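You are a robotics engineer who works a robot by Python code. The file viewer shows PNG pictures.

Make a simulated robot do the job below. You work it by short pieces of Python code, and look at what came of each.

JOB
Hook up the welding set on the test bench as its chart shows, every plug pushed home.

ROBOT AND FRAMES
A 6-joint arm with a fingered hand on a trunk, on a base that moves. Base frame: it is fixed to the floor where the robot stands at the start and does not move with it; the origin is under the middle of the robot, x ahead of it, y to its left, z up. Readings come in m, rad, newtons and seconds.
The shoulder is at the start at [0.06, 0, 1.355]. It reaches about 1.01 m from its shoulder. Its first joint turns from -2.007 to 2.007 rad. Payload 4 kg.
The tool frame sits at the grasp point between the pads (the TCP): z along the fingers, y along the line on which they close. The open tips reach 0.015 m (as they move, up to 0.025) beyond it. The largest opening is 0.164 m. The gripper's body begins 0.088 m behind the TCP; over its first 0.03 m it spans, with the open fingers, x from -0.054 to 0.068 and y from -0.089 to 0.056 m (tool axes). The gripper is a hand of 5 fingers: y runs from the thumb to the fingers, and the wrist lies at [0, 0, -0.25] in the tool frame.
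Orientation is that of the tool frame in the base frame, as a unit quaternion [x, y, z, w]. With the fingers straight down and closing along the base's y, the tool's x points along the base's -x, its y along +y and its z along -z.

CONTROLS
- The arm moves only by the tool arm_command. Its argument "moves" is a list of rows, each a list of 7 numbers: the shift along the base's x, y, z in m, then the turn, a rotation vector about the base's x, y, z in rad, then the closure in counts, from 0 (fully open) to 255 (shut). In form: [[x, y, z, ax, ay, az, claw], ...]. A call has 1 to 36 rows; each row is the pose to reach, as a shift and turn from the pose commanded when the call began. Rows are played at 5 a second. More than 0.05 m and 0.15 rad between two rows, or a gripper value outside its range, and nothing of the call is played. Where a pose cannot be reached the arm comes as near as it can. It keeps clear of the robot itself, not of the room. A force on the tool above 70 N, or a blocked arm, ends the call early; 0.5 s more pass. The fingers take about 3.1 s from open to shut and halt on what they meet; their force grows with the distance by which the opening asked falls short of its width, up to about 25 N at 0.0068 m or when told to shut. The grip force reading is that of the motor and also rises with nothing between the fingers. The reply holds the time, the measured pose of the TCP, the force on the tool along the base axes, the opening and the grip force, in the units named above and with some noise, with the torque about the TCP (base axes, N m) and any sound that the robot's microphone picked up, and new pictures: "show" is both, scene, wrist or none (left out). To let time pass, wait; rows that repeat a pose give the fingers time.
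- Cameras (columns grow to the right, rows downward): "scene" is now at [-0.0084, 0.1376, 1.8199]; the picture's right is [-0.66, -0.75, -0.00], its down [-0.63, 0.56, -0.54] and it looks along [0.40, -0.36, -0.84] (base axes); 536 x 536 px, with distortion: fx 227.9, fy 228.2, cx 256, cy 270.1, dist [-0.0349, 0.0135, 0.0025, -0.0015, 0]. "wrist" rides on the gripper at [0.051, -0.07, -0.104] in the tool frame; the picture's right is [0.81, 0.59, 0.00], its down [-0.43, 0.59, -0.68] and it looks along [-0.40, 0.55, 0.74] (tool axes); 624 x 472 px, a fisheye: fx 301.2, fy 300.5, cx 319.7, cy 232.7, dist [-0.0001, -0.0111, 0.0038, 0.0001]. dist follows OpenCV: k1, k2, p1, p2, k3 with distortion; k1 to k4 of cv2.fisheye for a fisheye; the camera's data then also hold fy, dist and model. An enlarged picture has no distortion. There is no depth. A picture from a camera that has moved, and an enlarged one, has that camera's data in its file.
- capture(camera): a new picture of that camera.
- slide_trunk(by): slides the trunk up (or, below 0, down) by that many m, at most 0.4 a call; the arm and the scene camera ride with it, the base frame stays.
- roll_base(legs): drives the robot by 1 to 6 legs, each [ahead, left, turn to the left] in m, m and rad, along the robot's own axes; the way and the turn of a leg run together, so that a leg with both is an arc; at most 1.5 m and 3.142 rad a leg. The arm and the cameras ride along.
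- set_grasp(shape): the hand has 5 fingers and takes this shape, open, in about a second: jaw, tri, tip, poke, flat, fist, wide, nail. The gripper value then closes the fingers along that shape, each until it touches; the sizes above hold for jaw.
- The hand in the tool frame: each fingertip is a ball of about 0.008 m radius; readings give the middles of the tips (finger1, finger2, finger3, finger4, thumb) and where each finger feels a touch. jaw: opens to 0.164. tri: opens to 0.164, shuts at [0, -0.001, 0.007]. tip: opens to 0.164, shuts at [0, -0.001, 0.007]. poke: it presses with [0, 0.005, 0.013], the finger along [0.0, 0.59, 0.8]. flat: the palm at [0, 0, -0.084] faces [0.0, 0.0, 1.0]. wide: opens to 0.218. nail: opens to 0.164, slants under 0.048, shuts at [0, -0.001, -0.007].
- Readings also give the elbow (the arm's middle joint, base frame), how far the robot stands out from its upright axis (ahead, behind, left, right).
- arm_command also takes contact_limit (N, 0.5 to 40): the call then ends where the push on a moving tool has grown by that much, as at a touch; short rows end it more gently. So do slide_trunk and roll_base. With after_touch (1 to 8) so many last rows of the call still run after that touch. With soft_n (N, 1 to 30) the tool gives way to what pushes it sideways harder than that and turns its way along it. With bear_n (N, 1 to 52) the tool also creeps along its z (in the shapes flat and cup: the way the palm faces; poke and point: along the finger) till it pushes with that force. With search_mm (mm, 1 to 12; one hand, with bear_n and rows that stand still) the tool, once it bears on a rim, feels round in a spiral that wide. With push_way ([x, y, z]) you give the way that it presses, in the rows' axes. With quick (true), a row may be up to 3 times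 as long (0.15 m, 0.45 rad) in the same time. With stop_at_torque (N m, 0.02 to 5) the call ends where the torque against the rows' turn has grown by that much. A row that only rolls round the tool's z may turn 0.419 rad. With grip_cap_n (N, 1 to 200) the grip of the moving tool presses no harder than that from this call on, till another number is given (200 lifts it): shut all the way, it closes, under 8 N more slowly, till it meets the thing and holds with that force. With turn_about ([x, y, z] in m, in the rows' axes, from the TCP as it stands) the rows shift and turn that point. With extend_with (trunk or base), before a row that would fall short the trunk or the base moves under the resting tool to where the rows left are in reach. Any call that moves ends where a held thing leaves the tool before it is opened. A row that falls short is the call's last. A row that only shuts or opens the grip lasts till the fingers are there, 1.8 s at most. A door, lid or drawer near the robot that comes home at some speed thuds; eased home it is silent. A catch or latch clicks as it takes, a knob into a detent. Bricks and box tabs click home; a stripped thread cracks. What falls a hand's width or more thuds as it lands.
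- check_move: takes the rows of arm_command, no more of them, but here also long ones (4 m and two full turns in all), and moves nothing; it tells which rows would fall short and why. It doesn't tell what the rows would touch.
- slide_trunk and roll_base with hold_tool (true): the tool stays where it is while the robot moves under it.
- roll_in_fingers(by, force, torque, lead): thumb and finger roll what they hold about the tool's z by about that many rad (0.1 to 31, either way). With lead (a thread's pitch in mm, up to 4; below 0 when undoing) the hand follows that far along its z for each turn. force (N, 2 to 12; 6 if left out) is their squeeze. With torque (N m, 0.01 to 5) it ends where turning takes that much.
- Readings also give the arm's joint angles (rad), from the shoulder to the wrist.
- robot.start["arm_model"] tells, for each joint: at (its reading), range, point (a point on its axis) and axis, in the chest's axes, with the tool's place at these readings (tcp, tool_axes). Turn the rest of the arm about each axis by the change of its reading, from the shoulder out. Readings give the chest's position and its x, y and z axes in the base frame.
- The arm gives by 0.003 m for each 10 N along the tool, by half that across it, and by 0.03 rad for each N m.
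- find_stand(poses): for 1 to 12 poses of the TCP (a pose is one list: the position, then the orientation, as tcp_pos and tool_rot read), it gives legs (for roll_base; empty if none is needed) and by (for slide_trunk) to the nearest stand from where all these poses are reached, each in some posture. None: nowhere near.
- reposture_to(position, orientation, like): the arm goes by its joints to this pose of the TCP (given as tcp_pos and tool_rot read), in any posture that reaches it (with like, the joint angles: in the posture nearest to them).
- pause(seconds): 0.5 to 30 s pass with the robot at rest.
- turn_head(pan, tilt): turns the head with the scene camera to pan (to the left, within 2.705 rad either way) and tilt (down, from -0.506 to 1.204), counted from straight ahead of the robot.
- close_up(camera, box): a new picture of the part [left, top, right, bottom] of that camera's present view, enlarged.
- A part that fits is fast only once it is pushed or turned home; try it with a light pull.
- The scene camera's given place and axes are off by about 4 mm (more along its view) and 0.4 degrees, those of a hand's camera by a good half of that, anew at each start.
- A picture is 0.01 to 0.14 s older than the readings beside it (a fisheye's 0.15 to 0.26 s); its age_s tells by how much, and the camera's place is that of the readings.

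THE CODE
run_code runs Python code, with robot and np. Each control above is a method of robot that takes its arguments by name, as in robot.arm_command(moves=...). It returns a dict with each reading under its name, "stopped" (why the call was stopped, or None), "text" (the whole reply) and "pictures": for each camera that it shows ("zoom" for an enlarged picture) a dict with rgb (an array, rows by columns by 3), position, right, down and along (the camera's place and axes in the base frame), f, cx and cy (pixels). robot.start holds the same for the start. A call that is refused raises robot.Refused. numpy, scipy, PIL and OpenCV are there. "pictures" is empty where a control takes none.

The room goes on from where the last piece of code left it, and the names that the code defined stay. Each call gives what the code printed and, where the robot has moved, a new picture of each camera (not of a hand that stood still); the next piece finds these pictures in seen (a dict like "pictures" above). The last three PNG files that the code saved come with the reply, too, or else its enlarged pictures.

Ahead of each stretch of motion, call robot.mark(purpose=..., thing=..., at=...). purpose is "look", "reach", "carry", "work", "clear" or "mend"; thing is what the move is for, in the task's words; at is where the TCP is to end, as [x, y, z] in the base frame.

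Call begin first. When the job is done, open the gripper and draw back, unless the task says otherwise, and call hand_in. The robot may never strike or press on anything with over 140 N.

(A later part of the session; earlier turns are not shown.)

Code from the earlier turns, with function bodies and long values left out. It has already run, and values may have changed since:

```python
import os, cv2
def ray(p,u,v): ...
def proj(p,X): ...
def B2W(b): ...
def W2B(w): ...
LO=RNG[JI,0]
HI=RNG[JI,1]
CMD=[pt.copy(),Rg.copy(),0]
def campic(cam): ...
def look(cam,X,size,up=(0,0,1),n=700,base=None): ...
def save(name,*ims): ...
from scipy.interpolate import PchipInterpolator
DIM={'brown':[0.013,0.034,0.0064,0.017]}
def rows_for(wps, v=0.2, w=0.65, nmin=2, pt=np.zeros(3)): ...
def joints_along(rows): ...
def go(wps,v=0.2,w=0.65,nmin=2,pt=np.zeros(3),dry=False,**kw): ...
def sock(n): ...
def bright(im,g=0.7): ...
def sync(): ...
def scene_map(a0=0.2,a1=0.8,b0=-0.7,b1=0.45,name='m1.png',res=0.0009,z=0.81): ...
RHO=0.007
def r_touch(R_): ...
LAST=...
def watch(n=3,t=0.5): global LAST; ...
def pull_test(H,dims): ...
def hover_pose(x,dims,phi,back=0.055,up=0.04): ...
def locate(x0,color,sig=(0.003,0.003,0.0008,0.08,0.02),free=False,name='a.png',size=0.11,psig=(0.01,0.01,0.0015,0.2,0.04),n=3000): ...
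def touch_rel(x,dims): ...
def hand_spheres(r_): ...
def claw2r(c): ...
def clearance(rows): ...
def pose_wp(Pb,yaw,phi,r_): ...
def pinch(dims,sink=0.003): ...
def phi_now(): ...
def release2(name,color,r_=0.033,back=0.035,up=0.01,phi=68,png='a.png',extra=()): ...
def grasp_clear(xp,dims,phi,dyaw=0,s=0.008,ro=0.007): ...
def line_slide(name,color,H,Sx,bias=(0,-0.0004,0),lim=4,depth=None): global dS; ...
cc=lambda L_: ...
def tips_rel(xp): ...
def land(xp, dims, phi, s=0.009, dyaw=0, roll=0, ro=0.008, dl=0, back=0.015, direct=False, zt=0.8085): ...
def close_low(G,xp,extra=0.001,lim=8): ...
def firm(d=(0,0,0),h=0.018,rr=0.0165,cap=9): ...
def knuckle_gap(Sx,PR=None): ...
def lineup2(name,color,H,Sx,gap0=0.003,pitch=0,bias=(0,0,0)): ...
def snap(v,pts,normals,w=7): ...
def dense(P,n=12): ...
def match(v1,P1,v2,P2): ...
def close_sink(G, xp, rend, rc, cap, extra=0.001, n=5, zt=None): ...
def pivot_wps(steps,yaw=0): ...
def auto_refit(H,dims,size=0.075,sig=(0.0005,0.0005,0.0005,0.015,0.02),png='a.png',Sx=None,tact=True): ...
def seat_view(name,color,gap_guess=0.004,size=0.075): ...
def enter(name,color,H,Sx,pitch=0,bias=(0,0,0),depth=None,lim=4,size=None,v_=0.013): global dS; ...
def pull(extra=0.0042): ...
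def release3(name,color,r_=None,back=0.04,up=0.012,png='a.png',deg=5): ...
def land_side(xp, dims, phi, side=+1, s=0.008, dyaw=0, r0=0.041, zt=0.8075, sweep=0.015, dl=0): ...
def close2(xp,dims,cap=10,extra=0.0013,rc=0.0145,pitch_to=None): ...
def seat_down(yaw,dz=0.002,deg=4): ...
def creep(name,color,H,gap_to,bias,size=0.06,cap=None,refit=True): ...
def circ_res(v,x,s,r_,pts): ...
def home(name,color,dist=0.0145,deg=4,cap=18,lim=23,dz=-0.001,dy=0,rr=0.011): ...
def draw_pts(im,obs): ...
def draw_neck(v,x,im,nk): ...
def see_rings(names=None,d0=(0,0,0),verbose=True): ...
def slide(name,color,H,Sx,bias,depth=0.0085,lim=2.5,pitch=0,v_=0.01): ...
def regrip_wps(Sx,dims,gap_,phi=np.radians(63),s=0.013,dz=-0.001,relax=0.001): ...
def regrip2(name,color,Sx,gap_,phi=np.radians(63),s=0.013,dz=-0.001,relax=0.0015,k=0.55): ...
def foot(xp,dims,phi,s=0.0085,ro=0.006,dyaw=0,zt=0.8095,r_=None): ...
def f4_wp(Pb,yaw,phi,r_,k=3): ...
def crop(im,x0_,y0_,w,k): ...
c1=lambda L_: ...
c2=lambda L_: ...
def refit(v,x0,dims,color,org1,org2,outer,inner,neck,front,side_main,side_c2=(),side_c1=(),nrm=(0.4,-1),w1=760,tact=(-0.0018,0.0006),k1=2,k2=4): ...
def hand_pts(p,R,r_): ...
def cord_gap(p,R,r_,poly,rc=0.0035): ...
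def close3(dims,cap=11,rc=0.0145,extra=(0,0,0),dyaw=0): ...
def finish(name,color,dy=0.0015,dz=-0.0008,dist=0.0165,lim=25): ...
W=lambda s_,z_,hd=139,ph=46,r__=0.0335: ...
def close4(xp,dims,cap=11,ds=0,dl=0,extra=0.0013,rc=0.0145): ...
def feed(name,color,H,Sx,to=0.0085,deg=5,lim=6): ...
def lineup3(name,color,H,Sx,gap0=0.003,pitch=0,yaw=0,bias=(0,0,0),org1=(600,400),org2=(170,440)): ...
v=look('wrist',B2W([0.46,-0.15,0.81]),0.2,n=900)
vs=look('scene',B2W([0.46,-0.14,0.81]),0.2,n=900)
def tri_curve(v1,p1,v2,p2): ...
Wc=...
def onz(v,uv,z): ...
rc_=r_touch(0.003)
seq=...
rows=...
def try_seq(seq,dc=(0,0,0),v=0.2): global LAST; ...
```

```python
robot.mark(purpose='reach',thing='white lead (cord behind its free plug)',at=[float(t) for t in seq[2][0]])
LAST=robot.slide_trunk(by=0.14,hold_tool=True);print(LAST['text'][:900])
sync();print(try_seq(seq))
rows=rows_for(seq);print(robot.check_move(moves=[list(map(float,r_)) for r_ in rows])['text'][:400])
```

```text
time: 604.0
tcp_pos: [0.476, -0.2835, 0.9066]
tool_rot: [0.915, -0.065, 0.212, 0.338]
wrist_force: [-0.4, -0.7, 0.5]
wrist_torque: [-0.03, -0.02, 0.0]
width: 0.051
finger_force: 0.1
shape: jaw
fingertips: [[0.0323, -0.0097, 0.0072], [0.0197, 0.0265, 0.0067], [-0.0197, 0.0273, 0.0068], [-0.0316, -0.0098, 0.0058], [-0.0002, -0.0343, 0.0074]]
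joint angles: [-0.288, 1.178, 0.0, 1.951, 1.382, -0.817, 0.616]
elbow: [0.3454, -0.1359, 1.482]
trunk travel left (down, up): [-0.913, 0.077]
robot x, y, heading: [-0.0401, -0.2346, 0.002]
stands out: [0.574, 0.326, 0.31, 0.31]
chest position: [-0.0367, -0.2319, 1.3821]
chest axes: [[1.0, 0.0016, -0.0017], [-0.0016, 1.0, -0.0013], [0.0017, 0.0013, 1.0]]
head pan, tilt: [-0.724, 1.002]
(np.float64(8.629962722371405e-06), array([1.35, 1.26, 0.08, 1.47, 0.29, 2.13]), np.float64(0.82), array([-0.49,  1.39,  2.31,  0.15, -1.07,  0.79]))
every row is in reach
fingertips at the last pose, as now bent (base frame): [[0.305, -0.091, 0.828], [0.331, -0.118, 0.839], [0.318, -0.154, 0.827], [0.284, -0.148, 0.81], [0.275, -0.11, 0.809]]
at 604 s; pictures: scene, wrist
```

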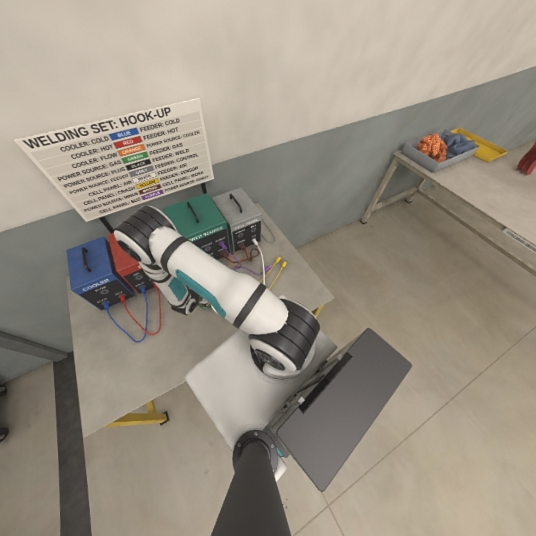

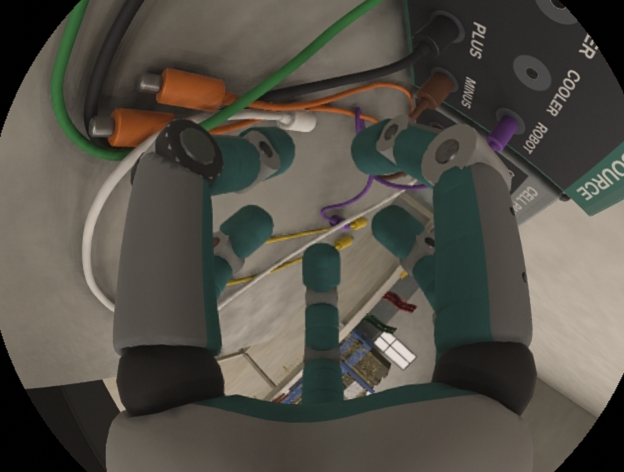

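```python
v_prev=v
go([pose_wp([0.465,-0.145,0.872],-15,44,0.032),pose_wp([0.440,-0.137,0.845],12,42,0.032)],v=0.15,w=0.65,quiet=True,grip_cap_n=200);watch(1)
v=look('wrist',B2W([0.47,-0.14,0.815]),0.16,n=900);im=bright(v['rgb'],0.8).copy()
for X in Wc[:5,:3]:
    u_=proj(v,B2W(X));cv2.circle(im,(int(u_[0]),int(u_[1])),5,(255,0,0),-1)
save('a.png',im)
```

```text
w 0.0497 ff 0.0 F [0.03, 0.14, 0.3] r [32.2 31.7 32.4 31.6 33.1] z [6.5 6.7 7.7 5.7 6.1] ang4 199 touch []
at 607 s; pictures: scene, wrist, a.png
```

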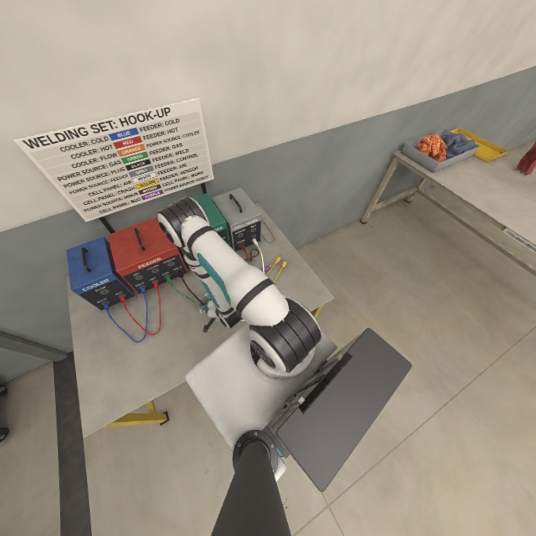

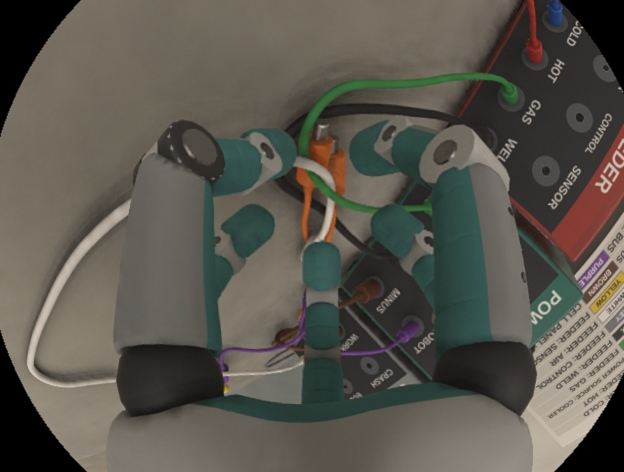

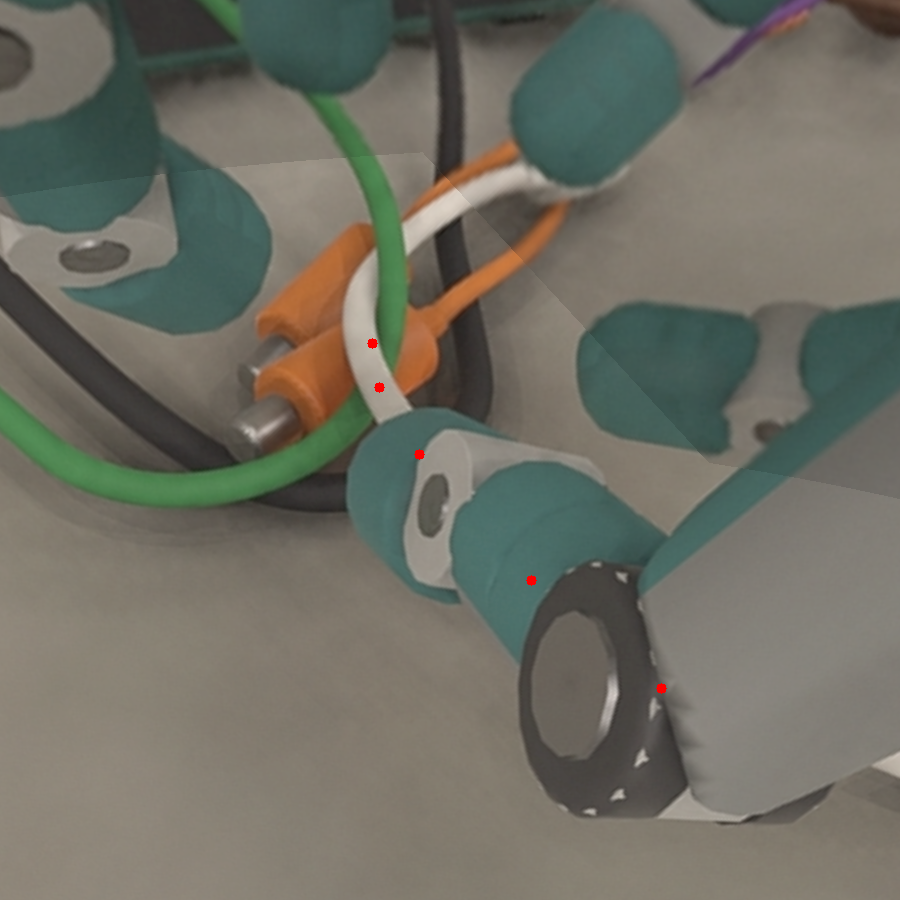

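```python
r=go([pose_wp([0.449,-0.1355,0.826],14,42,0.031),pose_wp([0.451,-0.135,0.8145],15,42,0.029)],v=0.06,quiet=True,grip_cap_n=8)
close3([0.003],cap=8,rc=0.009)
xc=np.r_[0.451,-0.135,0.814,np.radians(15),0];touch_rel(xc,None)
v=look('wrist',B2W([0.47,-0.14,0.815]),0.14,n=900);save('a.png',bright(v['rgb'],0.8))
```

```text
w 0.0004 ff 8.2 F [-0.99, 0.3, 0.94] r [ 6.4  9.   8.4 12.5 12.1] z [10.3  6.6  9.8 10.1  6.7] ang4 189 touch []
tips (s,l,u) [[11.8, 4.7, 7.7], [13.9, -1.5, 14.7], [10.6, -9.4, 7.2], [3.1, -9.8, 0.0], [-0.0, 5.8, 1.8]]
touch (s,l,u) []
at 611 s; pictures: scene, wrist, a.png
```

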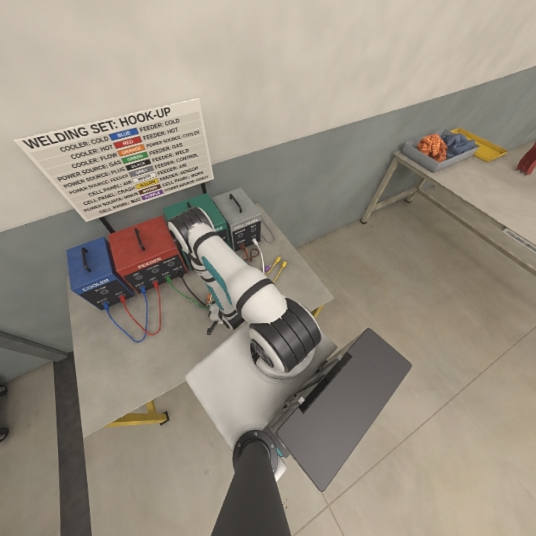

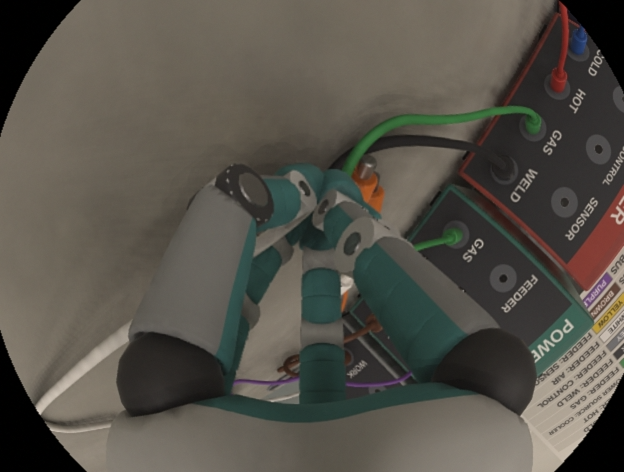

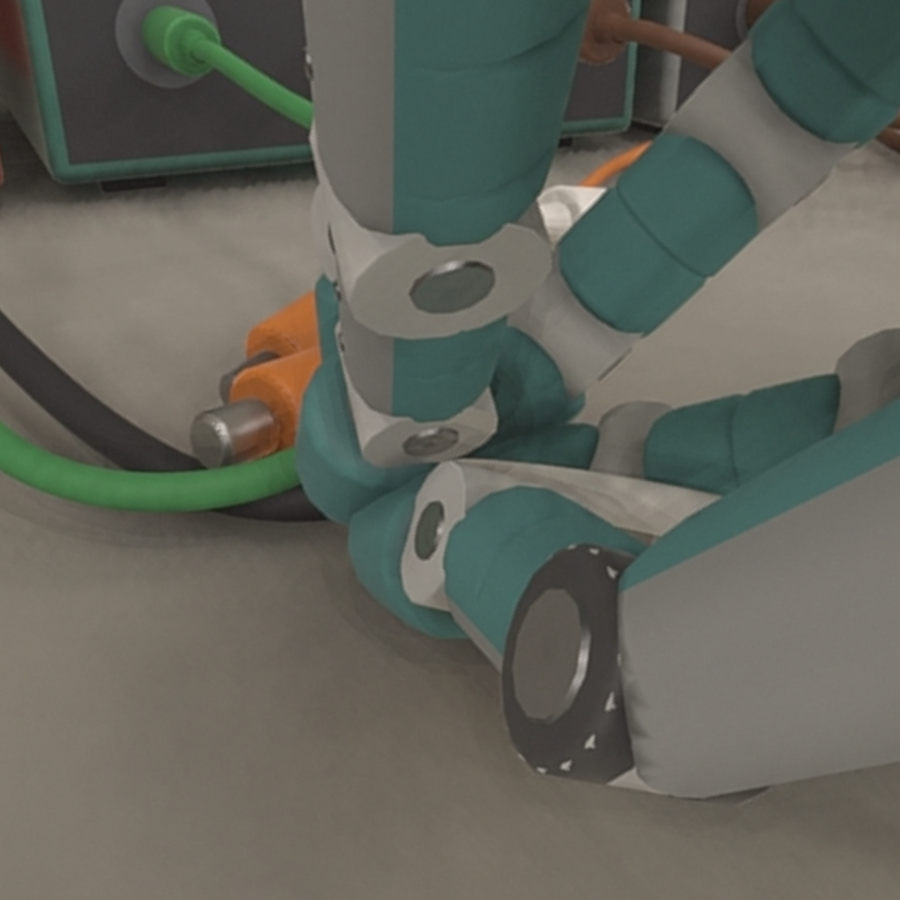

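```python
print(LAST['text'])
p=campic('wrist');im=cv2.resize(p['rgb'],None,fx=2,fy=2,interpolation=cv2.INTER_CUBIC)
for X in [[0.418,-0.148,0.803],[0.398,-0.157,0.803],[0.376,-0.174,0.803],[0.357,-0.197,0.803],[0.44,-0.139,0.81],[0.465,-0.1315,0.82]]:
    u_=proj(p,B2W(X));cv2.circle(im,(int(2*u_[0]),int(2*u_[1])),5,(255,0,0),-1)
save('a.png',bright(im,0.8))
vs=look('scene',B2W([0.45,-0.14,0.81]),0.25,n=800);save('b.png',vs)
```

```text
time: 610.7
tcp_pos: [0.4158, -0.2291, 0.8276]
tool_rot: [0.821, 0.442, 0.329, 0.152]
wrist_force: [-0.1, 0.5, 0.6]
mean force: [-0.99, 0.3, 0.94]
wrist_torque: [0.03, 0.0, -0.03]
width: 0.0004
finger_force: 8.2
shape: jaw
fingertips: [[0.0063, -0.0012, 0.0103], [0.005, 0.0075, 0.0066], [-0.0058, 0.0061, 0.0098], [-0.0123, -0.002, 0.0101], [-0.0003, -0.0121, 0.0067]]
joint angles: [0.028, 1.419, 0.0, 2.14, -0.063, -1.161, 0.606]
elbow: [0.3751, -0.2418, 1.3965]
trunk travel left (down, up): [-0.913, 0.077]
robot x, y, heading: [-0.0401, -0.2346, 0.002]
stands out: [0.486, 0.326, 0.31, 0.31]
chest position: [-0.0384, -0.231, 1.3815]
chest axes: [[1.0, 0.0016, -0.0013], [-0.0016, 1.0, -0.0008], [0.0013, 0.0008, 1.0]]
head pan, tilt: [-0.724, 1.002]
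at 611 s; pictures: a.png, b.png
```

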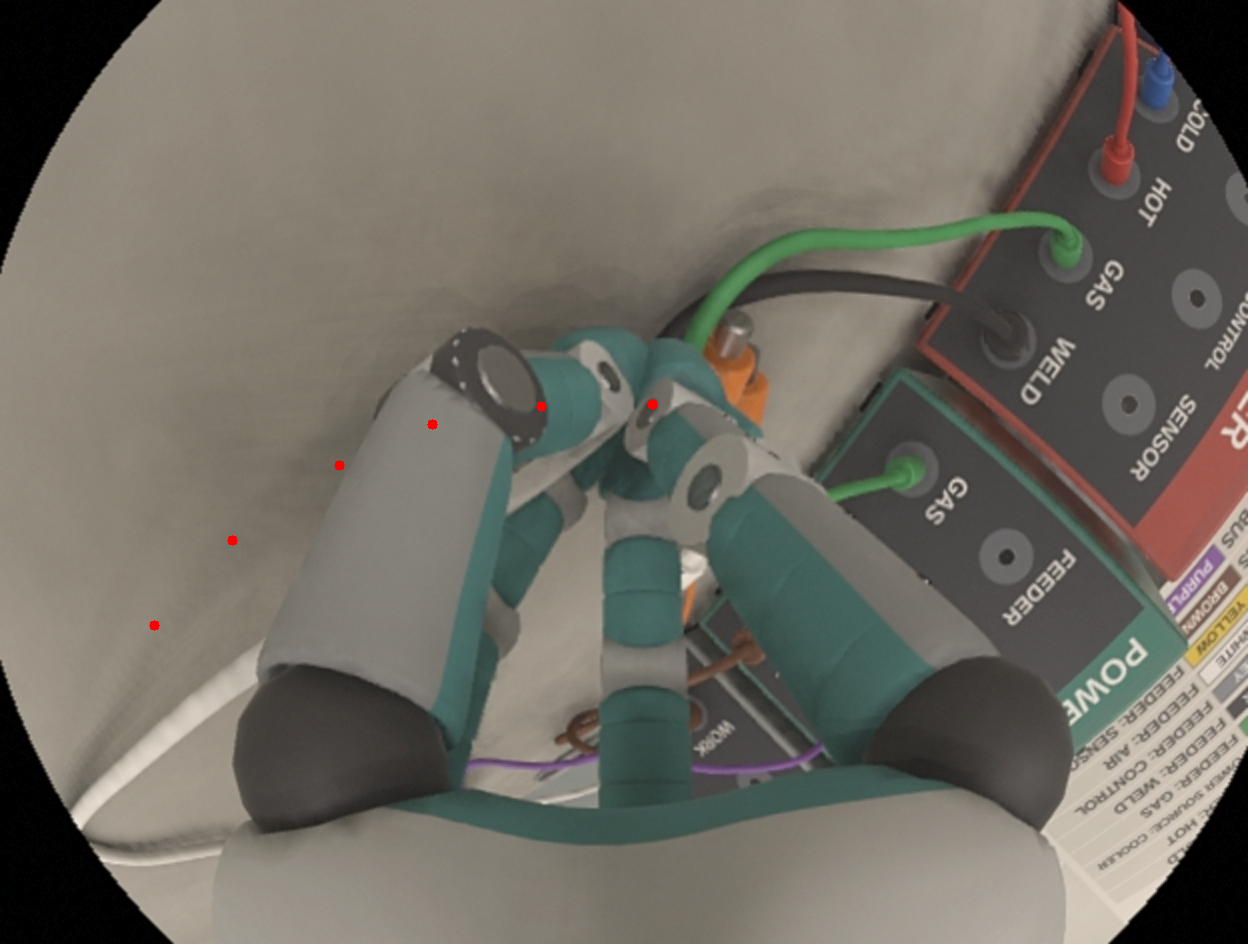

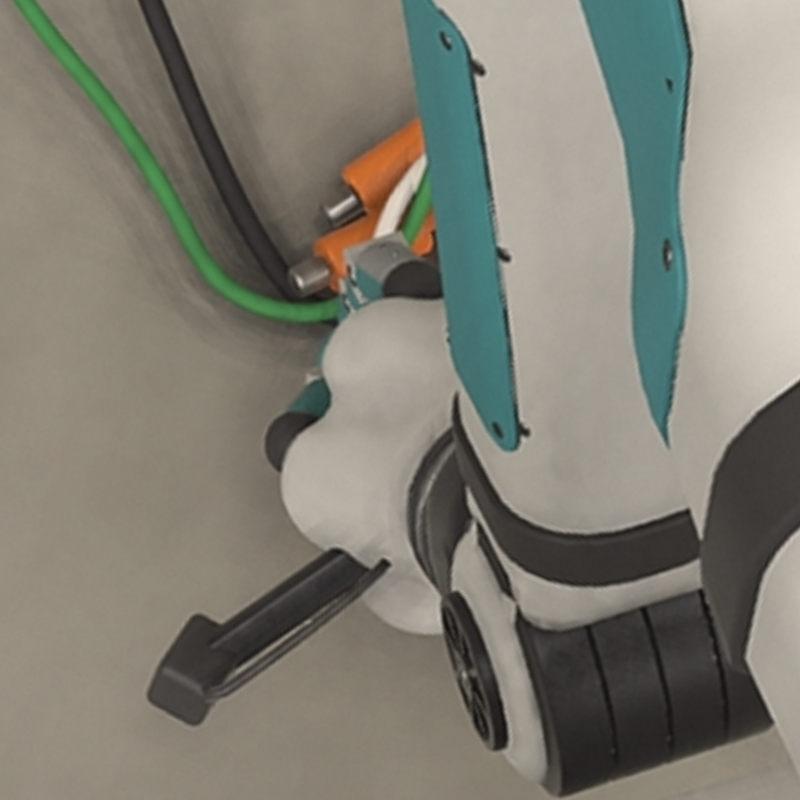

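```python
rq=0.012
def cord_wp(Pb,yaw,phi):
    w=pose_wp(Pb,yaw,phi,rq);return (w[0],w[1],CMD[2])
sync()
robot.mark(purpose='carry',thing='white lead: draw its free plug out from under the green lead',at=[float(t) for t in cord_wp([0.31,-0.06,0.815],25,30)[0]])
r=go([cord_wp([0.447,-0.127,0.84],12,42),cord_wp([0.43,-0.105,0.875],5,42)],v=0.06,quiet=True,contact_limit=5);watch(1)
v=look('wrist',B2W([0.49,-0.15,0.83]),0.22,n=900);vs=look('scene',B2W([0.47,-0.14,0.82]),0.25,n=900);save('a.png',bright(v['rgb'],0.8),vs)
```

```text
w 0.0004 ff 8.0 F [0.33, -0.01, -0.45] r [ 5.7  8.9  7.5 12.3 10.2] z [ 9.4  6.1 10.9 10.3  7.3] ang4 186 touch []
at 615 s; pictures: scene, wrist, a.png
```

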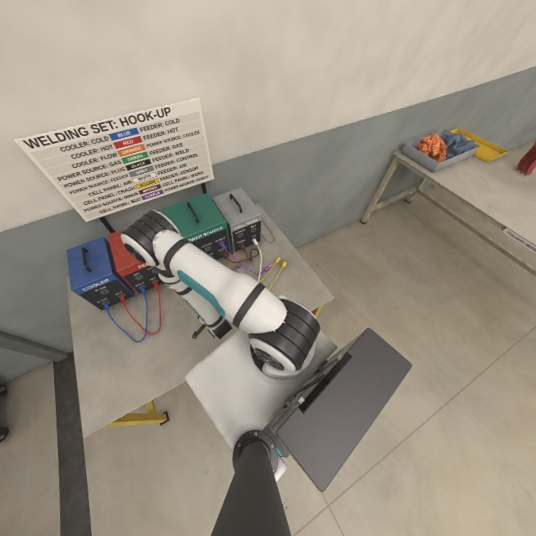

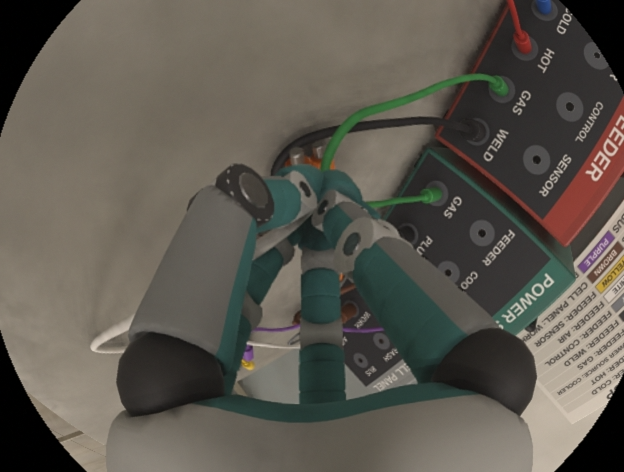

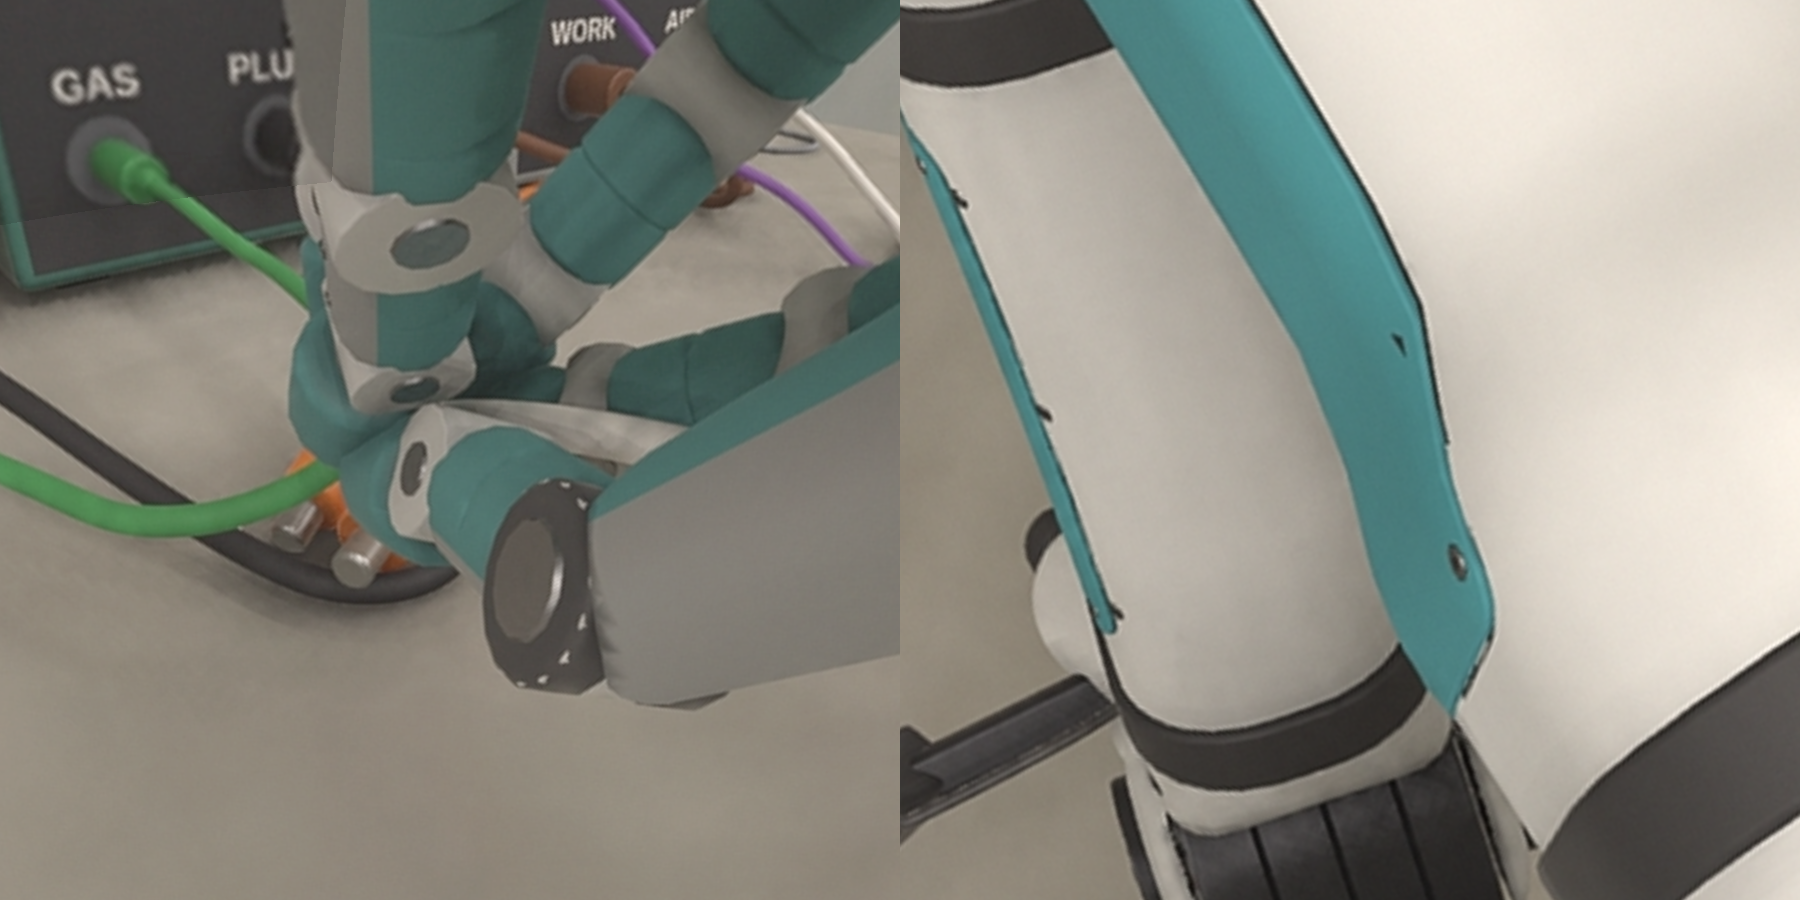

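```python
r=go([cord_wp([0.412,-0.075,0.925],0,42),cord_wp([0.395,-0.03,0.95],0,42)],v=0.06,quiet=True,contact_limit=5);watch(1)
v=look('wrist',B2W([0.47,-0.1,0.87]),0.25,n=900);vs=look('scene',B2W([0.47,-0.1,0.85]),0.35,n=900);save('a.png',bright(v['rgb'],0.8),vs)
```

```text
w 0.0004 ff 7.4 F [0.52, -0.65, -0.49] r [ 5.7  8.9  7.5 12.3 10.2] z [ 9.4  6.1 10.9 10.3  7.3] ang4 186 touch []
at 621 s; pictures: scene, wrist, a.png
```

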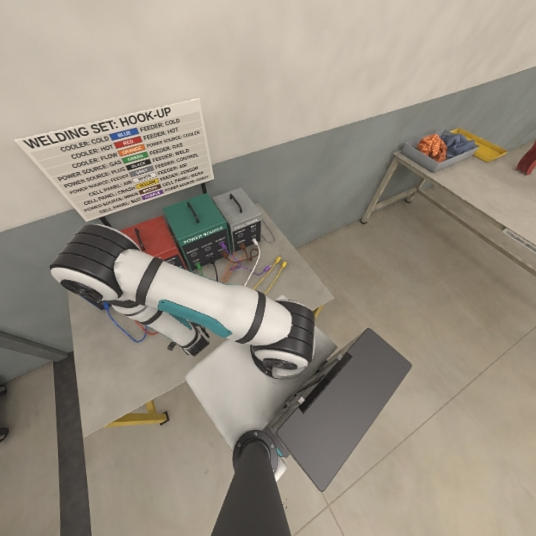

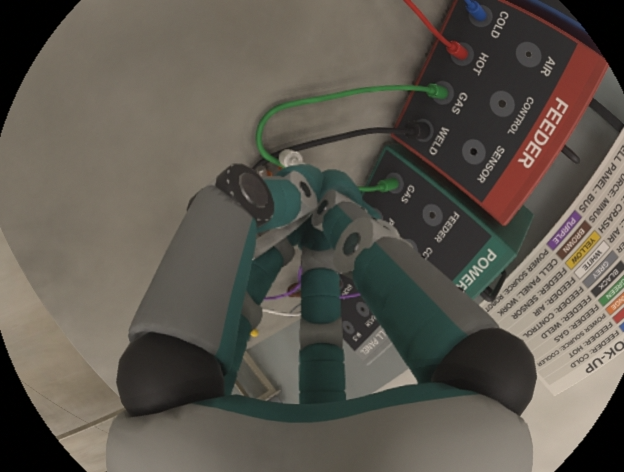

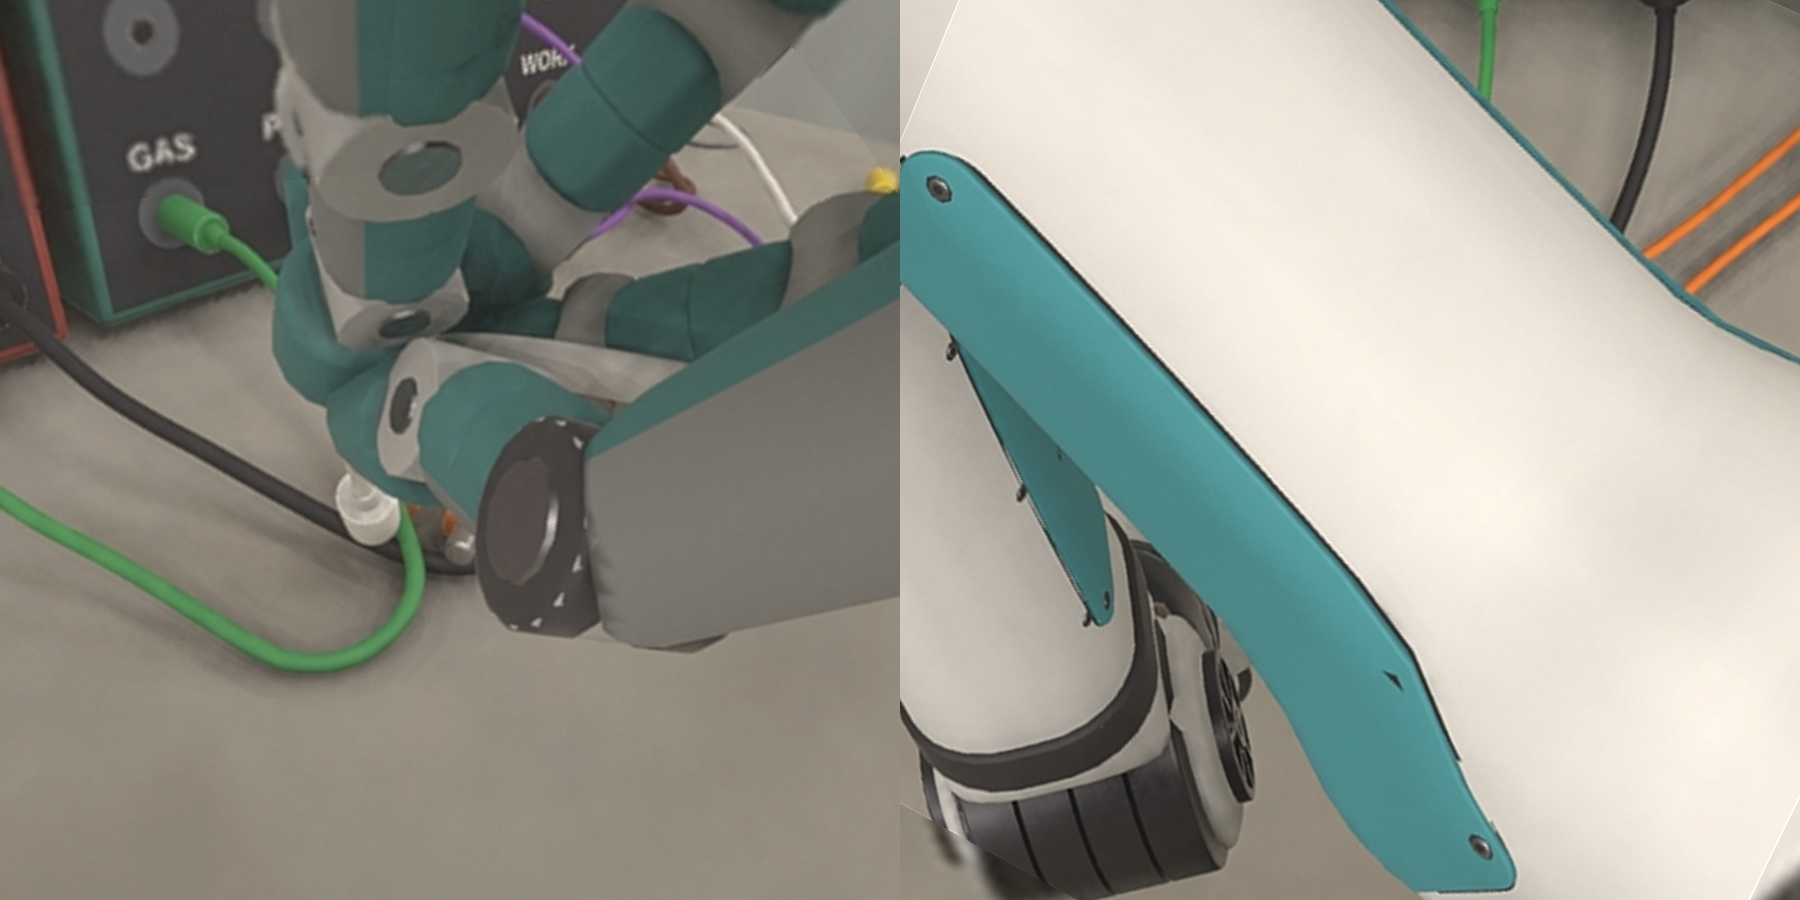

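```python
o,d=ray(v,368,505);dist=0.018*v['f']/63;X=o+d*dist;print(W2B(X),dist,W2B(o))
v2=look('wrist',X,0.08,n=800);save('a.png',bright(v2['rgb'],0.8))
print([onz(v,q,0.803).round(3) for q in [(320,662),(415,590),(150,585)]])
L=scene_map(0.25,0.8,-0.68,0.1,name='m1.png',res=0.0008)
```

```text
[ 0.4832 -0.0804  0.8536] 0.2753476275164519 [0.3098 0.0511 1.0223]
[array([ 0.485, -0.06 ,  0.803]), array([ 0.489, -0.102,  0.803]), array([ 0.552, -0.04 ,  0.803])]
at 621 s; pictures: a.png, m1.png
```

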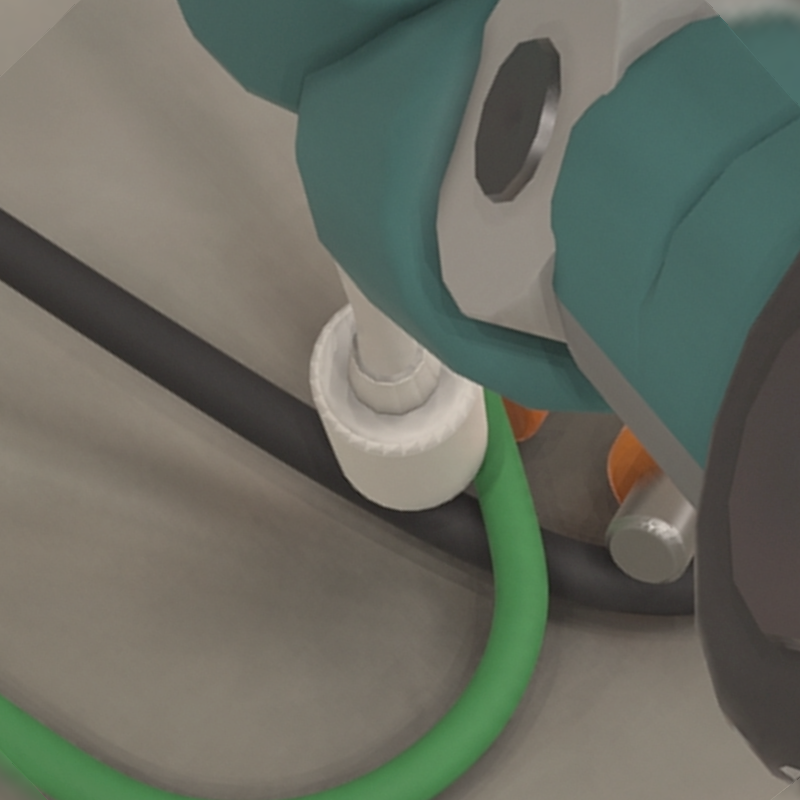

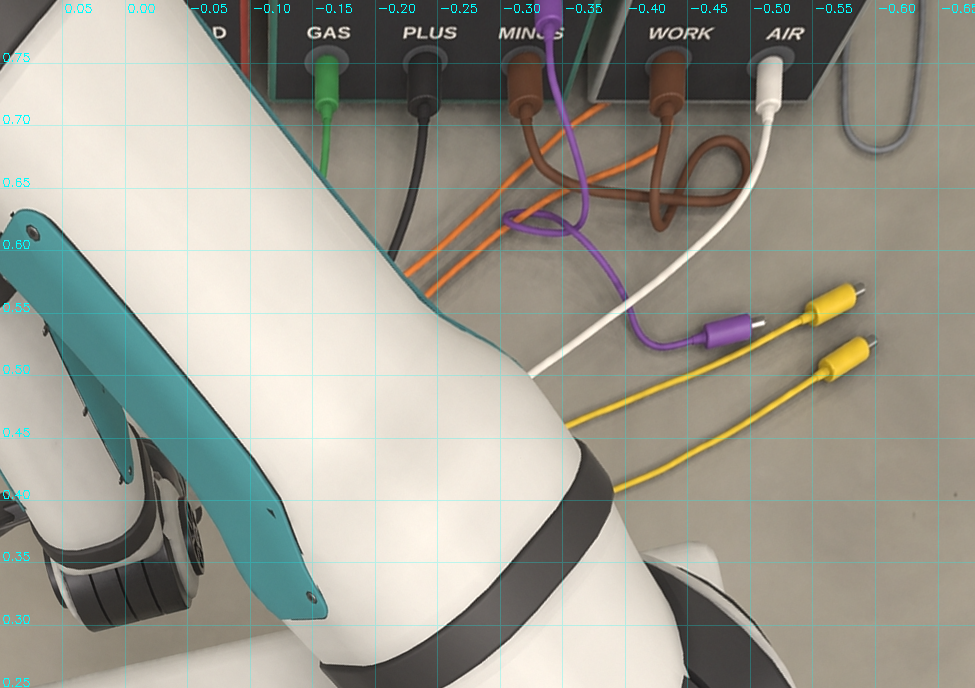

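```python
wps=[cord_wp([0.385,-0.02,0.975],8,42),cord_wp([0.375,0.005,0.975],30,40),cord_wp([0.365,0.005,0.955],38,36)]
print(try_seq(wps+[cord_wp([0.34,-0.02,0.88],38,32),cord_wp([0.325,-0.035,0.83],38,30)]))
r=go(wps,v=0.08,w=0.45,quiet=True);watch(1)
v=look('wrist',B2W([0.45,0.03,0.86]),0.25,n=900);vs=look('scene',B2W([0.45,0.02,0.85]),0.35,n=900);save('a.png',bright(v['rgb'],0.8),vs)
```

```text
(np.float64(8.823797606574988e-06), array([1.3 , 1.19, 0.02, 2.17, 0.39, 2.12]), np.float64(0.92), array([-0.38,  1.32,  2.31, -0.04, -1.02,  0.6 ]))
w 0.0005 ff 8.0 F [-0.13, -0.3, -0.35] r [ 5.7  8.9  7.5 12.3 10.2] z [ 9.4  6.1 10.9 10.3  7.3] ang4 186 touch []
at 624 s; pictures: scene, wrist, a.png
```

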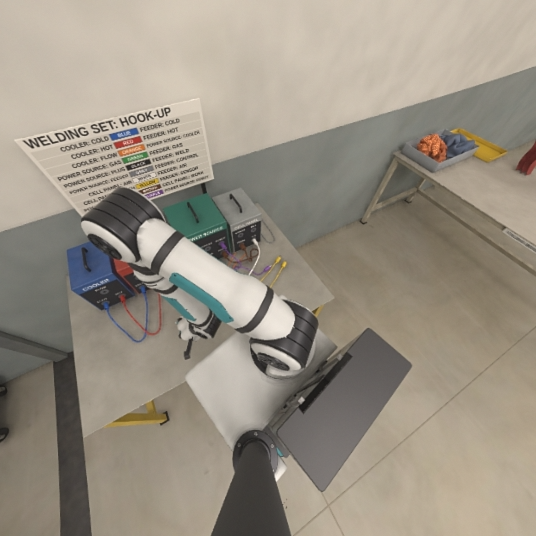

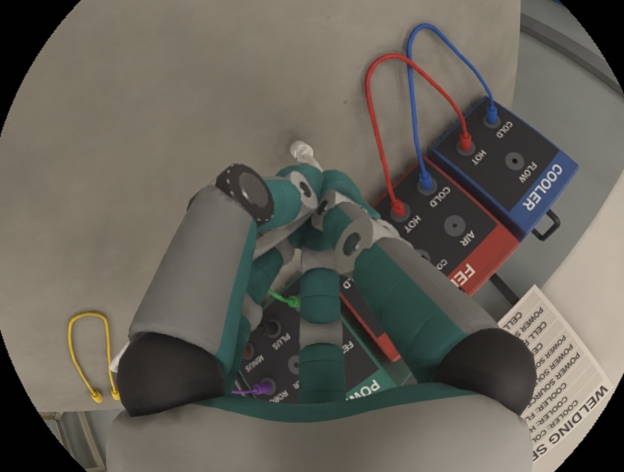

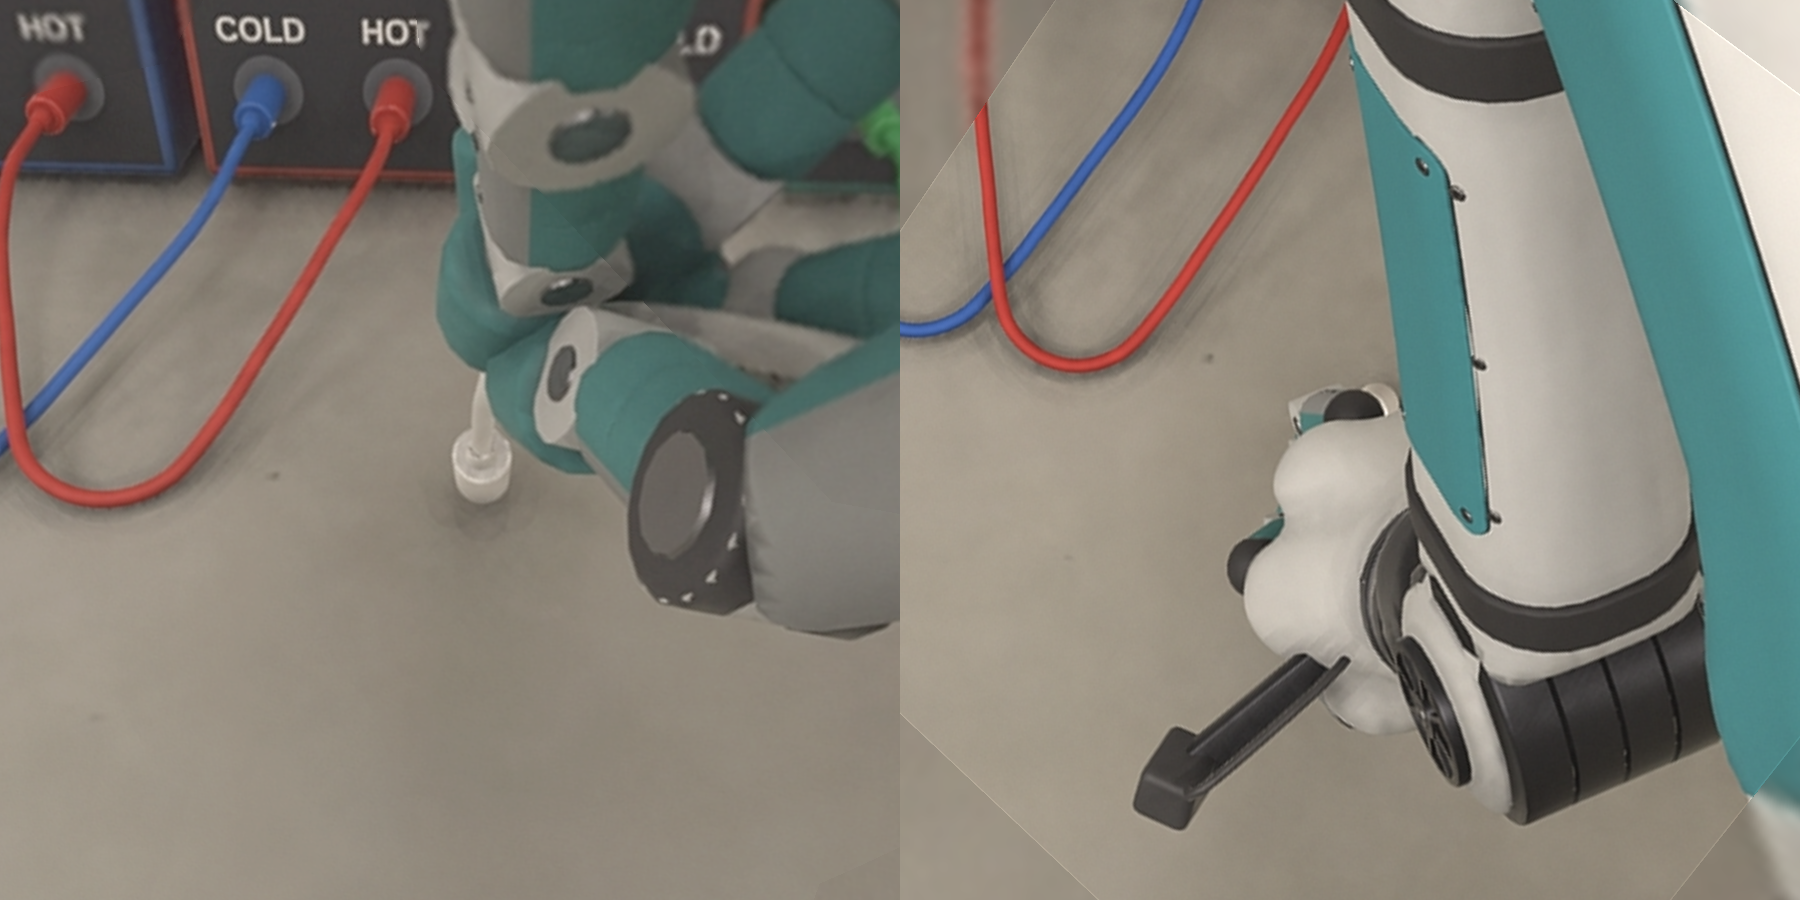

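```python
wps=[cord_wp([0.338,-0.012,0.90],34,33),cord_wp([0.312,-0.028,0.84],30,30)]
print(try_seq(wps))
r=go(wps,v=0.1,w=0.45,quiet=True);watch(1)
v=look('wrist',B2W([0.43,0.0,0.81]),0.2,n=900);vs=look('scene',B2W([0.42,0.0,0.81]),0.3,n=900);save('a.png',bright(v['rgb'],0.8),vs)
```

```text
(np.float64(4.249720695820852e-06), array([1.41, 1.23, 0.05, 2.72, 0.39, 2.24]), np.float64(0.92), array([-0.54,  1.3 ,  2.35,  0.14, -1.02,  0.76]))
w 0.0005 ff 7.9 F [0.25, -0.1, -1.25] r [ 5.7  8.9  7.5 12.3 10.2] z [ 9.4  6.1 10.9 10.3  7.3] ang4 186 touch []
at 626 s; pictures: scene, wrist, a.png
```

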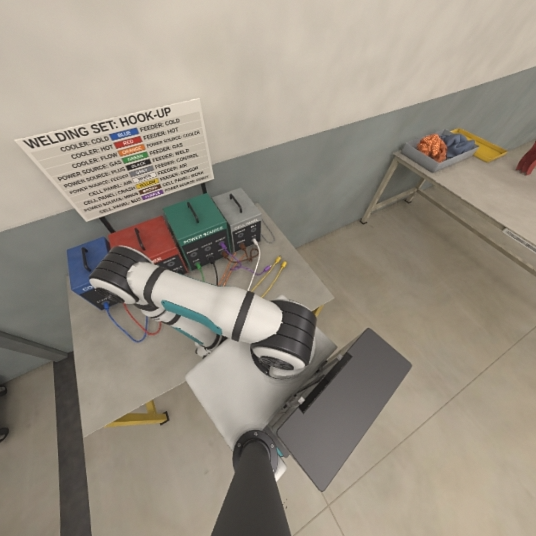

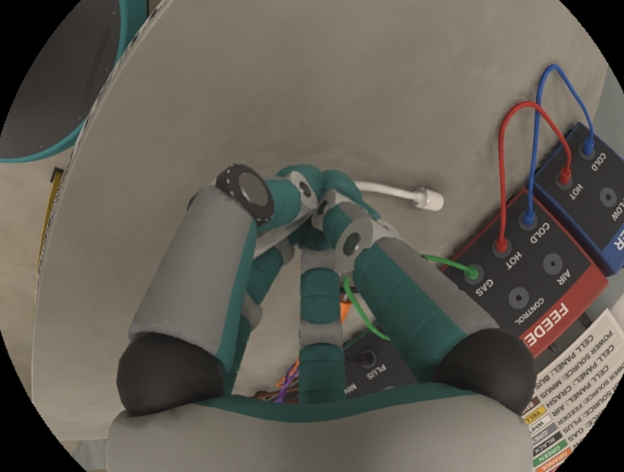

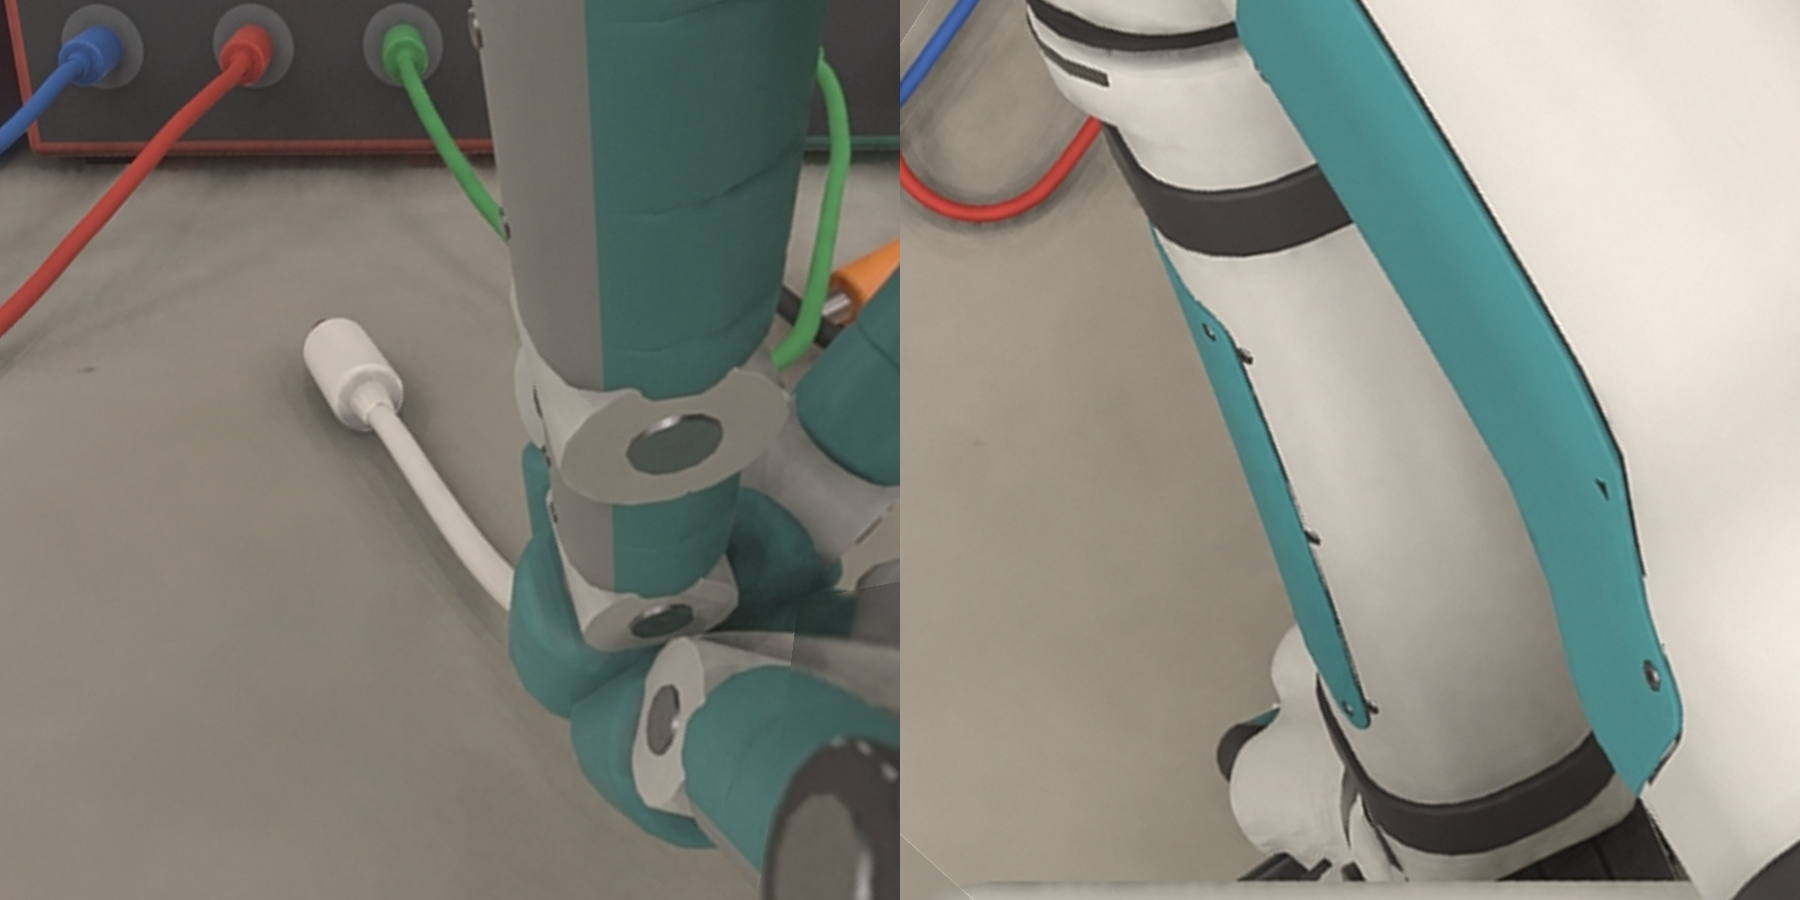

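```python
X=onz(v,(368,397),0.809);X2=onz(v,(335,348),0.809);yaw=np.arctan2(*(X2-X)[[1,0]]);print(X,np.degrees(yaw))
xs,_=locate(np.r_[X,yaw,0],'white',sig=(0.004,0.004,0.001,0.12,0.05),name='b.png')
robot.mark(purpose='reach',thing='free white plug',at=[float(t) for t in B2W(xs[:3])])
sync()
w0=pose_wp([0.312,-0.028,0.836],30,30,0.03)
r=go([w0,hover_pose(xs,DIM['white'],np.radians(46),back=0.045,up=0.045)],v=0.13,w=0.45,quiet=True,grip_cap_n=200);watch(1)
xp,v=locate(xs,'white',sig=(0.006,0.006,0.0008,0.15,0.02),psig=(0.03,0.03,0.0015,0.5,0.04),n=4000)
```

```text
[0.4604 0.019  0.809 ] 17.197107434469995
n 54 med err mm 0.04
white [0.4584 0.019  0.8099] [16.4872 -0.8469] [0.009  0.034  0.0034 0.014 ]
w 0.0542 ff 0.0 F [0.06, -0.11, 0.01] r [35.  34.  34.  35.3 34.8] z [6.  7.1 6.3 5.7 6.7] ang4 199 touch []
n 22 med err mm 0.09
white [0.4509 0.023  0.8115] [44.4181  2.4205] [0.009  0.034  0.0034 0.014 ]
at 630 s; pictures: scene, wrist, b.png, a.png
```

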